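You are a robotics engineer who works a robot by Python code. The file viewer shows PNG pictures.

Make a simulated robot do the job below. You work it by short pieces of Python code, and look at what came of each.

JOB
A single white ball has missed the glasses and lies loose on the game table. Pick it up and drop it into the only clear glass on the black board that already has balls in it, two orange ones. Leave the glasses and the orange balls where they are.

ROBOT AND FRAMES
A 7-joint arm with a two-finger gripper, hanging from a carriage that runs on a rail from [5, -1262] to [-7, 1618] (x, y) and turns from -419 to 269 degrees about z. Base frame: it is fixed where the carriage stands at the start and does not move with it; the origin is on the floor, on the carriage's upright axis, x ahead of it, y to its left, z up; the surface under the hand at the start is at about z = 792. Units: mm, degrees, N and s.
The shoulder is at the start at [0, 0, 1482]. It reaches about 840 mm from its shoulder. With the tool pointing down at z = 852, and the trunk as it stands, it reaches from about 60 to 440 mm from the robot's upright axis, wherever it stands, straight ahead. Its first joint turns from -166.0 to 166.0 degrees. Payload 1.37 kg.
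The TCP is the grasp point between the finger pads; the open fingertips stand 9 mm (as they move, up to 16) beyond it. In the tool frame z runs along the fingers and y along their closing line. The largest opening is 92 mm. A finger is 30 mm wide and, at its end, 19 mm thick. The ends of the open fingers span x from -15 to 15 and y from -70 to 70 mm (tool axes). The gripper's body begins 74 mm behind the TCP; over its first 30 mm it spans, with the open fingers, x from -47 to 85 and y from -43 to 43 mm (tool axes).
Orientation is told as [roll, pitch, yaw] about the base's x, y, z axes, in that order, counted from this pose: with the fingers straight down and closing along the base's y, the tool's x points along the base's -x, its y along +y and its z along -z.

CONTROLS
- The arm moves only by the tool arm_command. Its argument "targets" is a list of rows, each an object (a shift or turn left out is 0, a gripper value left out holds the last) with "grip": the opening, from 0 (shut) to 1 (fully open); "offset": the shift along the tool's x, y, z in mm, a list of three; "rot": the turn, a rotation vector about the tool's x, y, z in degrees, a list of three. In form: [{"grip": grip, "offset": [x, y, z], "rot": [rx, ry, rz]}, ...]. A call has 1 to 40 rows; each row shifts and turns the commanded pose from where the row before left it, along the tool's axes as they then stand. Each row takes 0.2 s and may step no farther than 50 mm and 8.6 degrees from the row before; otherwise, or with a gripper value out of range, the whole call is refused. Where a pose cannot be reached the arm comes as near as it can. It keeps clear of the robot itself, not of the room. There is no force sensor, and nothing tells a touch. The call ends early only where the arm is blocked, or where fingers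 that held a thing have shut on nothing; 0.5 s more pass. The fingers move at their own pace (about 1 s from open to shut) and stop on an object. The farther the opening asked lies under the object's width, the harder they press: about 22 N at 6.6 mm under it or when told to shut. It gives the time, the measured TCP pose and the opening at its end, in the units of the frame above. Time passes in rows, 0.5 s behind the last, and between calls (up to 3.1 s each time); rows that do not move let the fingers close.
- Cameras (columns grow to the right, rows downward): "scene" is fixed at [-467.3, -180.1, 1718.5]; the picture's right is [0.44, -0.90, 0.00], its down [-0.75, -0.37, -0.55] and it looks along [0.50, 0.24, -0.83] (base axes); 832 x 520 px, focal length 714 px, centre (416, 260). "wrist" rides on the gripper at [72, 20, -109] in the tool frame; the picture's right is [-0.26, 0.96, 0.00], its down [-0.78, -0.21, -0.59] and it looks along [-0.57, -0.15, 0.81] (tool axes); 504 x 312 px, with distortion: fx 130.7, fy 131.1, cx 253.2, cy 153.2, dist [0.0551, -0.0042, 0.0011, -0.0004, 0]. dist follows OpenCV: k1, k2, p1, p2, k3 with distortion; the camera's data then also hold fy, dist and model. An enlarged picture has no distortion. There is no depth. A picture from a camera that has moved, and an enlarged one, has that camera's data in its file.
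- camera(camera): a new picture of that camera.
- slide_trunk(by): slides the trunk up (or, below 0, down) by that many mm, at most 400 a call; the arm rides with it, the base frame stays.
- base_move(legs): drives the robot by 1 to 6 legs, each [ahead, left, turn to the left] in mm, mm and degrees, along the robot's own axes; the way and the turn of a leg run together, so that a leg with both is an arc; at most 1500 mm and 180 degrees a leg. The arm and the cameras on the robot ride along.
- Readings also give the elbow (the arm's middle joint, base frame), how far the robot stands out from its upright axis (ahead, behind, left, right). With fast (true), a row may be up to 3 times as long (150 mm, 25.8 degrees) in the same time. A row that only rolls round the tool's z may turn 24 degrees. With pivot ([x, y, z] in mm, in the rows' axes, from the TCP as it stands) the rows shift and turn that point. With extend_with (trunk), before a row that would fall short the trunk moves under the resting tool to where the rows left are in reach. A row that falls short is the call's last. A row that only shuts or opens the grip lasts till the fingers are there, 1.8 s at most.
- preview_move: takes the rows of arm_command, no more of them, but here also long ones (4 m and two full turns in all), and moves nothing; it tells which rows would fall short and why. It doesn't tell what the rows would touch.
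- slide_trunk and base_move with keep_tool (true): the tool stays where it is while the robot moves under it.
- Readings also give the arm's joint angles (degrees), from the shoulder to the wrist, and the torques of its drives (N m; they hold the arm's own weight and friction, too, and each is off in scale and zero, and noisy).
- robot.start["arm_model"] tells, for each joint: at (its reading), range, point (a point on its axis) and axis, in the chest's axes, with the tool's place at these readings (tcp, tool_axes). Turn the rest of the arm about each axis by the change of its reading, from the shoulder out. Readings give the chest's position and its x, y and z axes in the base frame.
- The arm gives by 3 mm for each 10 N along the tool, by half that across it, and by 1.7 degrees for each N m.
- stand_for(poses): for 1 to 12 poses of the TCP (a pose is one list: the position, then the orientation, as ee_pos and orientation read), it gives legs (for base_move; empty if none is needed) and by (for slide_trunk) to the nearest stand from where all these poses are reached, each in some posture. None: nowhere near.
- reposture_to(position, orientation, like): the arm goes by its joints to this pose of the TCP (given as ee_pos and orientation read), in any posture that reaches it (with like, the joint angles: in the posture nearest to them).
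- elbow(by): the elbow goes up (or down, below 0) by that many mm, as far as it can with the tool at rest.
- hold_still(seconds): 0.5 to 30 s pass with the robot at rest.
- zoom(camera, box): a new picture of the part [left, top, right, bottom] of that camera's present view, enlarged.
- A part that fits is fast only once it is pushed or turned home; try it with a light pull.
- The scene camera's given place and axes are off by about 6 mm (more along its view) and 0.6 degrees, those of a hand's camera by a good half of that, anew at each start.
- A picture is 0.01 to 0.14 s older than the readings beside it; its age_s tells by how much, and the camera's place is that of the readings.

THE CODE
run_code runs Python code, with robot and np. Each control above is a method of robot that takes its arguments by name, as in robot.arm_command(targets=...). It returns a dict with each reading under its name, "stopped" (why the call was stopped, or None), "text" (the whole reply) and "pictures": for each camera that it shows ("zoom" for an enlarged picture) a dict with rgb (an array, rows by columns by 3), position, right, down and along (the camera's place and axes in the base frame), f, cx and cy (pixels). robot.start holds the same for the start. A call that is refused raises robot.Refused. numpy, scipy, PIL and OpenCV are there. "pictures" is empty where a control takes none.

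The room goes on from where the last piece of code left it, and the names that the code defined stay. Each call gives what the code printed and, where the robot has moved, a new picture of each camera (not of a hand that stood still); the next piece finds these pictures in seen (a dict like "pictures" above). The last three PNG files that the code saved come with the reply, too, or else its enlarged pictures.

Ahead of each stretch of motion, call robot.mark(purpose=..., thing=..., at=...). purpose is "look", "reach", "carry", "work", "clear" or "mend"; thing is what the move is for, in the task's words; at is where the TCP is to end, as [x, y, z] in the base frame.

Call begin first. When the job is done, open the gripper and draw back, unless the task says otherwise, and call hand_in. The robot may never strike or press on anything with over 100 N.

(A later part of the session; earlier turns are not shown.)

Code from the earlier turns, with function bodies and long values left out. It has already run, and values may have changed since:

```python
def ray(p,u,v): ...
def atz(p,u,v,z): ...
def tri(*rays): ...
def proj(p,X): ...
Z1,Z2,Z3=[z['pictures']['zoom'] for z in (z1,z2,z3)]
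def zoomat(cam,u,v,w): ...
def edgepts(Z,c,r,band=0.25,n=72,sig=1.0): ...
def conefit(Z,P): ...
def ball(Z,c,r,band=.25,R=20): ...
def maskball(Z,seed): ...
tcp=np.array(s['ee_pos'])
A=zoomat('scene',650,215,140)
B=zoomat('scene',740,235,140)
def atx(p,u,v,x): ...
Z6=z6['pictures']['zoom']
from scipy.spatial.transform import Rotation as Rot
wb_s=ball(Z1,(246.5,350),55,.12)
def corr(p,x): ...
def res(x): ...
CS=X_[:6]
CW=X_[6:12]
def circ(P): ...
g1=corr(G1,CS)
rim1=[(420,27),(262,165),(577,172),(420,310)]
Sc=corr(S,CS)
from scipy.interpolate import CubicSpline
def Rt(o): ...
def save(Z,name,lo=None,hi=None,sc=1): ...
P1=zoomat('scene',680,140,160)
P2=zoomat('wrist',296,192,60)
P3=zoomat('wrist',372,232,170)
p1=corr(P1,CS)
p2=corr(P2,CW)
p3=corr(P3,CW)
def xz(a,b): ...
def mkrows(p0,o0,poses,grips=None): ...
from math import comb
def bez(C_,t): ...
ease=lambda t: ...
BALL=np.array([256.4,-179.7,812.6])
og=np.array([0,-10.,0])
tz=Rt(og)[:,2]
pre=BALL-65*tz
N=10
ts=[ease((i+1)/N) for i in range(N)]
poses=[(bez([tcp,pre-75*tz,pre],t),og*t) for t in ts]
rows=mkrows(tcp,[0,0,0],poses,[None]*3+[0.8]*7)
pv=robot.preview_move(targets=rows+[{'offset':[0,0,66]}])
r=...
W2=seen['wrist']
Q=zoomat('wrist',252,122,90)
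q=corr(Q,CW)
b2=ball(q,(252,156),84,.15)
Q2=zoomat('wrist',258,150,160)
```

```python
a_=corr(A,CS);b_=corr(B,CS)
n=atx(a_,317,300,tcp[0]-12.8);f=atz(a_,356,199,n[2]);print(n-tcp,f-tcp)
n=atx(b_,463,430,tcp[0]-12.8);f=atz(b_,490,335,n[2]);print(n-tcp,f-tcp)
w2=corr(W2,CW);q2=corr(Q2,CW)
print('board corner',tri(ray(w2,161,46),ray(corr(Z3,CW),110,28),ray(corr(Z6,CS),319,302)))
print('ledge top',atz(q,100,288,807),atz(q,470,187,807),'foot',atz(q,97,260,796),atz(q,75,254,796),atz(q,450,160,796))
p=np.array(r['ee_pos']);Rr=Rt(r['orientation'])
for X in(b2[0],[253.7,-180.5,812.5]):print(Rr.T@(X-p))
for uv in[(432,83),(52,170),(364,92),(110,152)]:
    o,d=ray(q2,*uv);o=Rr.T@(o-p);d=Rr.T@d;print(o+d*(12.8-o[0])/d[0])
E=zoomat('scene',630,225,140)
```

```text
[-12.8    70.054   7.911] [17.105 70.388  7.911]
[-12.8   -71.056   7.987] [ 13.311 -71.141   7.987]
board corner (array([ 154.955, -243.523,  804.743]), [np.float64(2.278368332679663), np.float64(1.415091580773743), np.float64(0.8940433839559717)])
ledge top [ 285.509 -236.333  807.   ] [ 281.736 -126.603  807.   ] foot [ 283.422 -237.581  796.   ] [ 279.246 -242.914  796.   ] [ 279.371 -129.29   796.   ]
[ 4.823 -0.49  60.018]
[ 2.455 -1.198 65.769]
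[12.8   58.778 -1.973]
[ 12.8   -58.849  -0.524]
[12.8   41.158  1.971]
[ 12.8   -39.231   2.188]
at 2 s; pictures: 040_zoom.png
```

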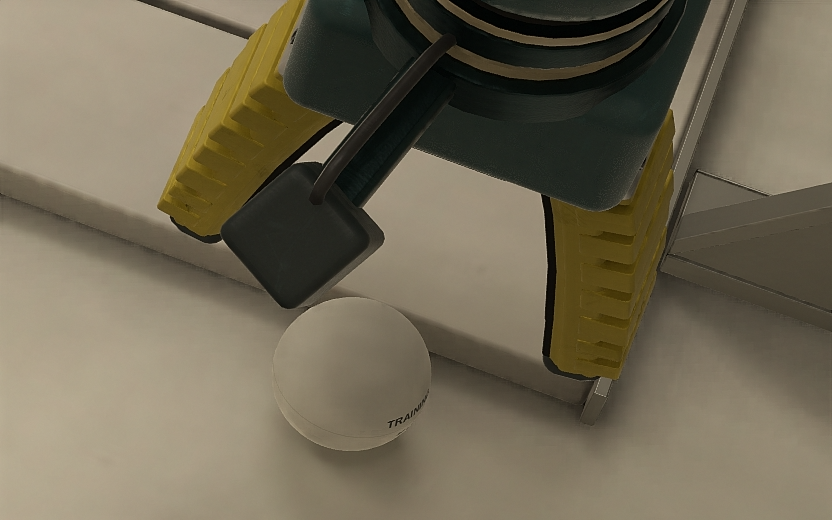

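```python
robot.mark(purpose='reach',thing='white ball',at=[250,-180,817.5])
N=5;pts=[bez([[0,0,0],[5.5,-.6,25],[5.5,-.6,60]],ease(i/N)) for i in range(N+1)]
rows=[{'offset':[float(v) for v in pts[i+1]-pts[i]],'grip':0.66} for i in range(N)]
rows+=[{'grip':0.38}]
r=robot.arm_command(targets=rows);print(r['text'])
E=zoomat('scene',620,225,140);Q3=zoomat('wrist',258,160,160)
```

```text
time_s: 4.8
ee_pos: [250.6, -180.4, 816.2]
orientation: [0.2, -9.9, -0.2]
finger_gap: 36.9
joint angles: [28.0, -10.8, 13.1, 67.7, 5.5, -61.5, -30.1]
joint torques: [-0.13, 6.48, 8.33, 6.25, -0.85, 0.02, 0.02]
elbow: [10.7, -4.6, 1171.5]
joints allow a turn about the tool's z of: [200.0, -140.0]
trunk travel left (down, up): [-521.0, 139.0]
robot x, y, heading: [-0.1, -0.3, 0.0]
stands out: [325.0, 99.0, 94.0, 226.0]
chest position: [0.6, -0.8, 1481.7]
chest axes: [[1.0, 0.0, 0.0], [0.0, 1.0, 0.0], [0.0, 0.0, 1.0]]
at 5 s; pictures: scene, wrist, 042_zoom.png, 043_zoom.png
```

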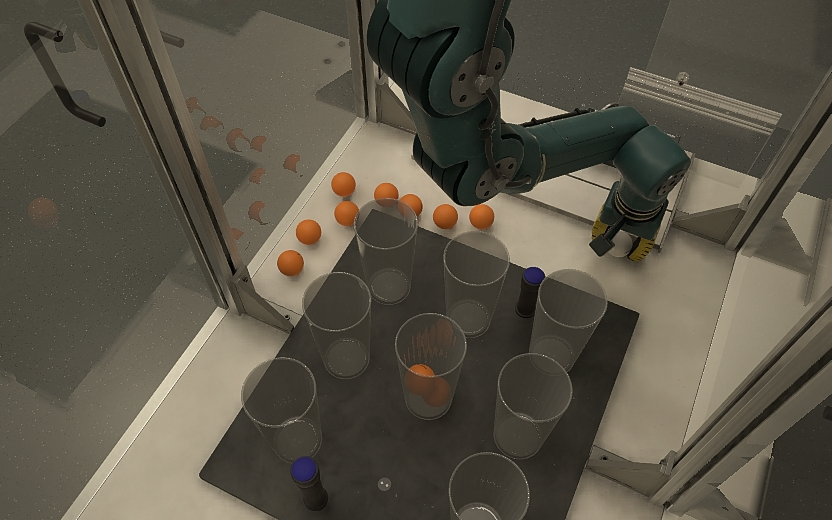

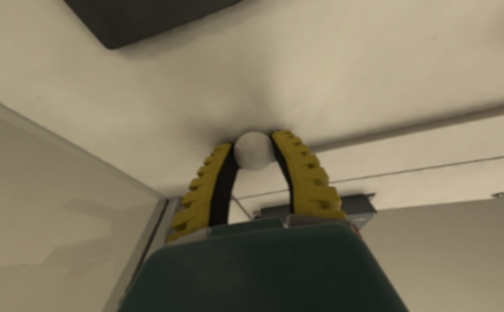

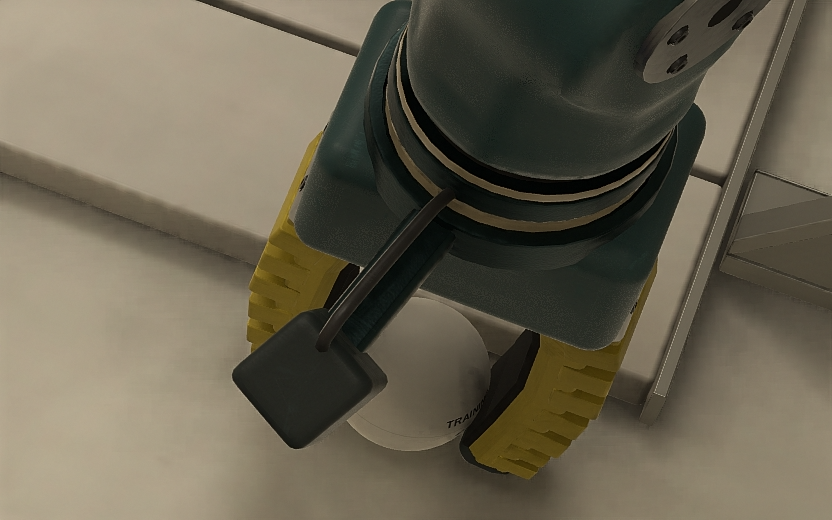

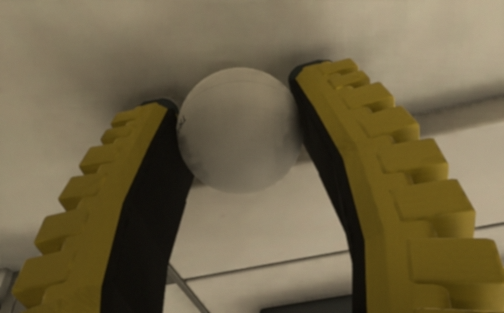

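```python
p=np.array(r['ee_pos']);Rr=Rt(r['orientation'])
b3=ball(corr(Q3,CW),(240,130),62,.12);print(b3,Rr.T@(b3[0]-p));ball_tool0=Rr.T@(b3[0]-p)
GL=np.array([-99,-22.5]);
way=np.array([p,p+[-4,0,60],[228,-181,960],[170,-180,1010],[80,-170,1022],[-10,-143,1022],[-72,-90,1020],[GL[0],GL[1],1006]])
u=np.r_[0,np.cumsum(np.linalg.norm(np.diff(way,axis=0),axis=1))];cs=CubicSpline(u,way,bc_type='natural')
N=20;v=np.minimum(1,np.minimum((np.arange(N)+.5)/4,(N-np.arange(N)-.5)/5));tt=np.cumsum(v)/v.sum()
o0=np.array(r['orientation'])
poses=[(cs(t*u[-1]),o0*(1-ease(np.clip((t-.15)/.55,0,1)))) for t in tt]
for q_,o_ in poses:print(q_,o_)
rows=mkrows(p,o0,poses);print(max(np.linalg.norm(x['offset']) for x in rows))
print(robot.preview_move(targets=rows+[{'offset':[0,0,25]},{'offset':[0,0,-70]}])['text'])
```

```text
(array([ 251.044, -180.006,  817.561]), array([ 0.691, -0.145, -0.708]), np.float64(0.15065770909136453), np.float64(0.267295990492181)) [-0.67   0.4   -1.263]
[ 250.312 -180.392  820.698] [ 0.2 -9.9 -0.2]
[ 249.444 -180.371  834.205] [ 0.2 -9.9 -0.2]
[ 247.95  -180.362  856.832] [ 0.2 -9.9 -0.2]
[ 245.623 -180.456  888.993] [ 0.2 -9.9 -0.2]
[ 240.583 -180.714  925.619] [ 0.196 -9.724 -0.196]
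[ 228.272 -180.996  959.516] [ 0.18  -8.904 -0.18 ]
[ 205.142 -181.051  987.912] [ 0.153 -7.587 -0.153]
[ 174.102 -180.203 1008.204] [ 0.121 -5.967 -0.121]
[ 139.393 -177.759 1018.603] [ 0.086 -4.234 -0.086]
[ 103.155 -173.559 1021.782] [ 0.052 -2.58  -0.052]
[  66.771 -167.624 1021.98 ] [ 0.024 -1.196 -0.024]
[  31.278 -159.218 1021.878] [ 0.006 -0.276 -0.006]
[  -2.778 -146.537 1021.937] [ 0. -0. -0.]
[ -34.664 -127.902 1022.253] [ 0. -0. -0.]
[ -61.888 -103.26  1021.395] [ 0. -0. -0.]
[ -79.768  -76.562 1017.899] [ 0. -0. -0.]
[ -89.41   -53.549 1013.251] [ 0. -0. -0.]
[ -94.941  -36.405 1009.315] [ 0. -0. -0.]
[ -97.997  -25.982 1006.834] [ 0. -0. -0.]
[ -99.   -22.5 1006. ] [ 0. -0. -0.]
37.09324887762333
every row is in reach
at 5 s; pictures: scene, wrist
```

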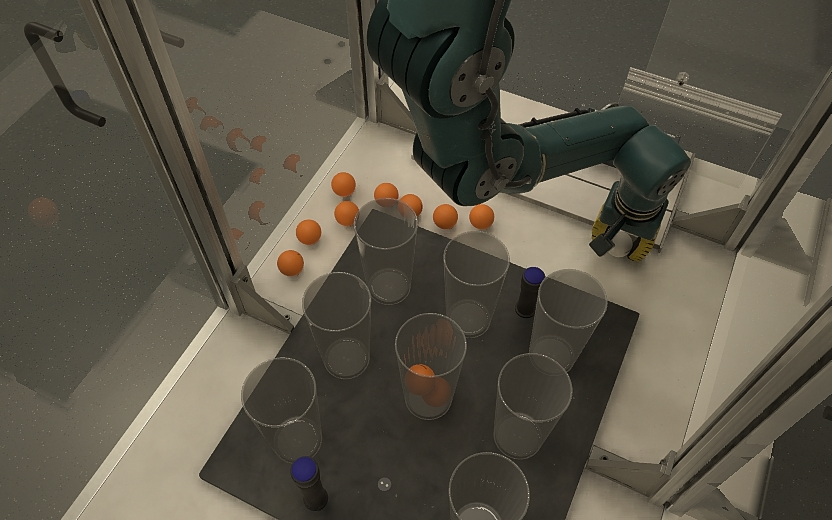

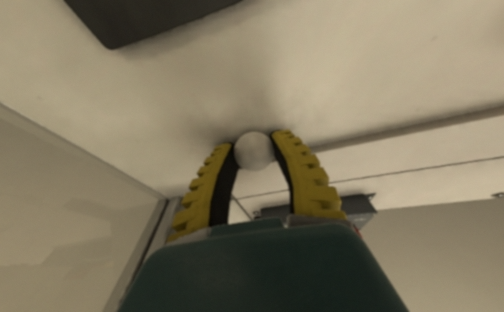

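```python
robot.mark(purpose='carry',thing='white ball to the glass with two orange balls',at=[-99,-22.5,985])
r=robot.arm_command(targets=rows);print(r['text'])
E=zoomat('scene',430,350,190);Q4=zoomat('wrist',255,125,180)
```

```text
time_s: 9.1
ee_pos: [-99.1, -22.7, 1004.9]
orientation: [-0.4, -0.3, 0.0]
finger_gap: 36.9
joint angles: [132.2, -64.2, 26.9, 126.3, 0.4, -88.9, -132.3]
joint torques: [-0.11, -3.14, 4.72, 6.65, -1.18, -0.02, 0.05]
elbow: [139.7, 153.0, 1269.3]
joints allow a turn about the tool's z of: [300.0, -40.0]
trunk travel left (down, up): [-521.0, 139.0]
robot x, y, heading: [-0.1, -0.3, 0.0]
stands out: [325.0, 199.0, 224.0, 104.0]
chest position: [0.7, -0.8, 1481.7]
chest axes: [[1.0, 0.0, 0.0001], [0.0, 1.0, 0.0], [-0.0001, 0.0, 1.0]]
at 9 s; pictures: scene, wrist, 048_zoom.png, 049_zoom.png
```

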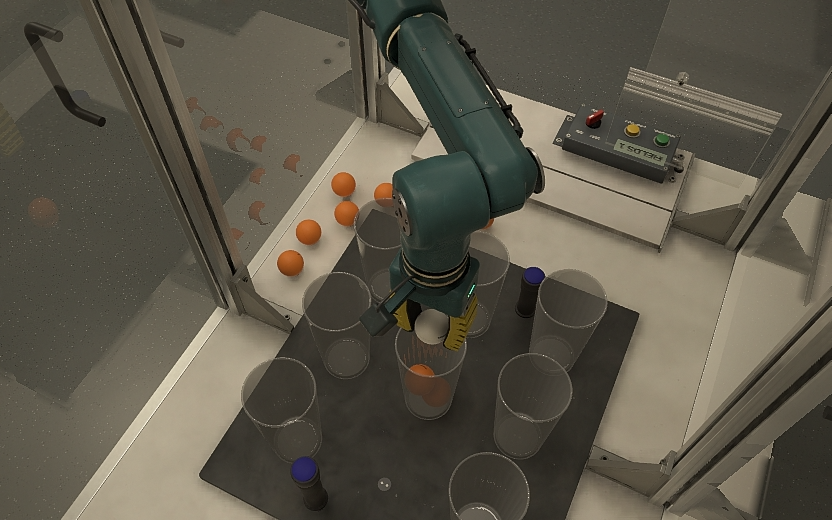

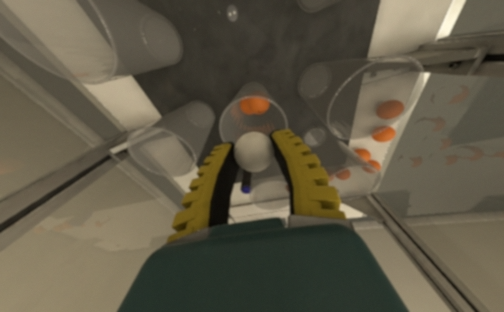

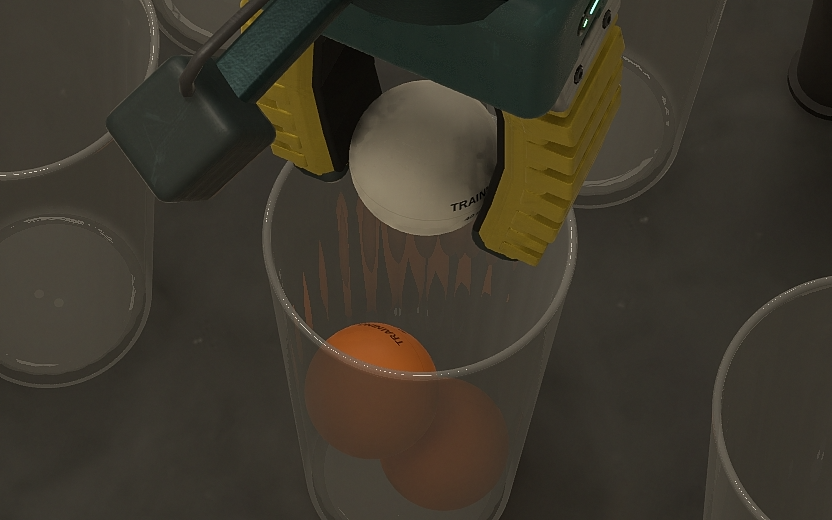

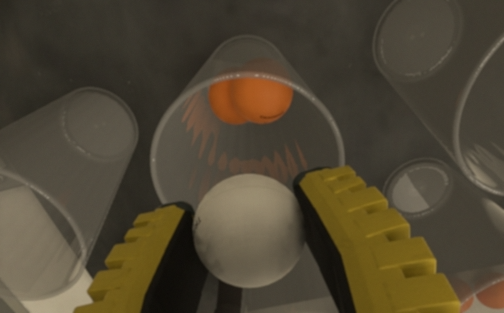

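```python
q4=corr(Q4,CW);e=corr(E,CS)
bw=ball(q4,(249,230),56,.12);bs=ball(e,(427,157),78,.1);print(bw,bs)
print('scene ray at wrist z',e['position']+bs[1]*(bw[0][2]-e['position'][2])/bs[1][2])
rimw=[(248,72),(150,162),(344,155),(178,99),(316,99),(160,203)]
for z in(950,955,960,965):print(z,circ([atz(q4,*p_,z) for p_ in rimw]),circ([atz(g1,*p_,z) for p_ in rim1]))
```

```text
(array([ -99.271,  -22.033, 1004.459]), array([ 0.566, -0.147, -0.811]), np.float64(0.15145830409829303), np.float64(0.20368054114022943)) (array([-100.134,  -23.734, 1005.082]), array([ 0.442,  0.188, -0.877]), np.float64(0.024644913272976018), np.float64(0.2467145119555183))
scene ray at wrist z [ -99.82   -23.6   1004.459]
950 [-93.443 -24.512  46.507] [-94.888 -20.623  43.224]
955 [-95.937 -23.833  45.072] [-97.258 -21.639  42.942]
960 [-98.432 -23.154  43.637] [-99.629 -22.655  42.66 ]
965 [-100.926  -22.475   42.201] [-101.999  -23.671   42.379]
at 9 s; pictures: none, as the robot has not moved
```

```python
down=[{'offset':[0,0,6]},{'offset':[0,0,9]},{'offset':[0,0,5]}]
N=6;pts=[bez([[0,0,0],[0,0,-50],[0,-35,-95]],ease(i/N)) for i in range(N+1)]
up=[{'offset':[float(v) for v in pts[i+1]-pts[i]],'grip':0.62 if i<1 else 1.0} for i in range(N)]
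pv=robot.preview_move(targets=down+up);print(pv['text'])
if 'every row' in pv['text']:
    r=robot.arm_command(targets=down);print(r['ee_pos'],r['finger_gap'],r['stopped'])
    if r['stopped'] is None:
        robot.mark(purpose='clear',thing='white ball, dropped into the glass with two orange balls',at=[-99,-57.5,1080])
        r=robot.arm_command(targets=[{'grip':0.62},{}]+up);print(r['text'])
        E=zoomat('scene',430,360,190);Q5=zoomat('wrist',265,105,140)
```

```text
every row is in reach
[-98.3, -22.8, 984.6] 36.9 None
time_s: 13.0
ee_pos: [-99.8, -57.9, 1081.3]
orientation: [-0.3, -0.2, 0.0]
finger_gap: 92.1
joint angles: [119.2, -61.5, 29.1, 138.5, 0.3, -105.9, -119.3]
joint torques: [0.4, -2.24, 5.71, 6.7, -1.02, -0.21, 0.05]
elbow: [89.7, 166.8, 1258.6]
joints allow a turn about the tool's z of: [290.0, -50.0]
trunk travel left (down, up): [-521.0, 139.0]
robot x, y, heading: [-0.1, -0.3, 0.0]
stands out: [325.0, 199.0, 239.0, 132.0]
chest position: [0.6, -0.8, 1481.7]
chest axes: [[1.0, 0.0, 0.0], [0.0, 1.0, 0.0], [0.0, 0.0, 1.0]]
at 13 s; pictures: scene, wrist, 054_zoom.png, 055_zoom.png
```

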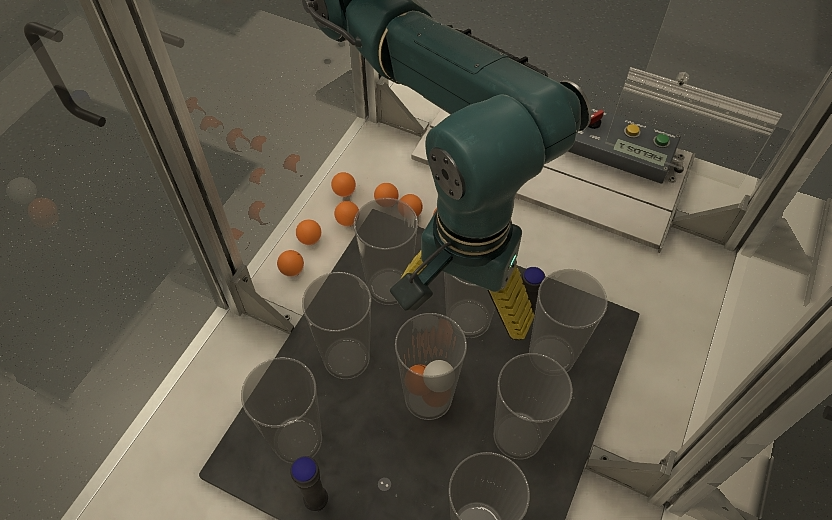

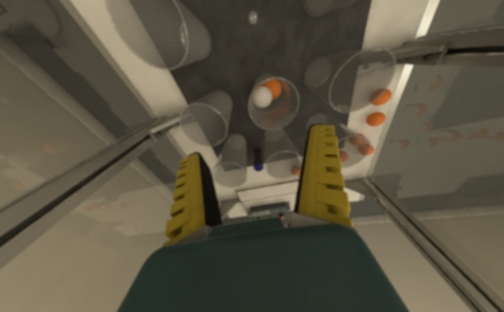

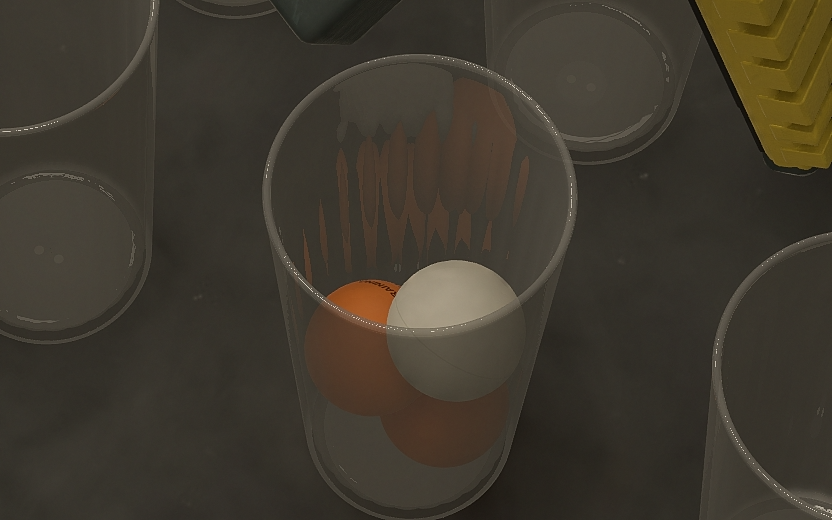

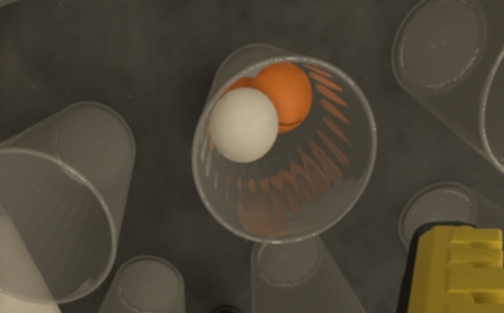

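Request:
hand_in()

```text
Handed in.
```

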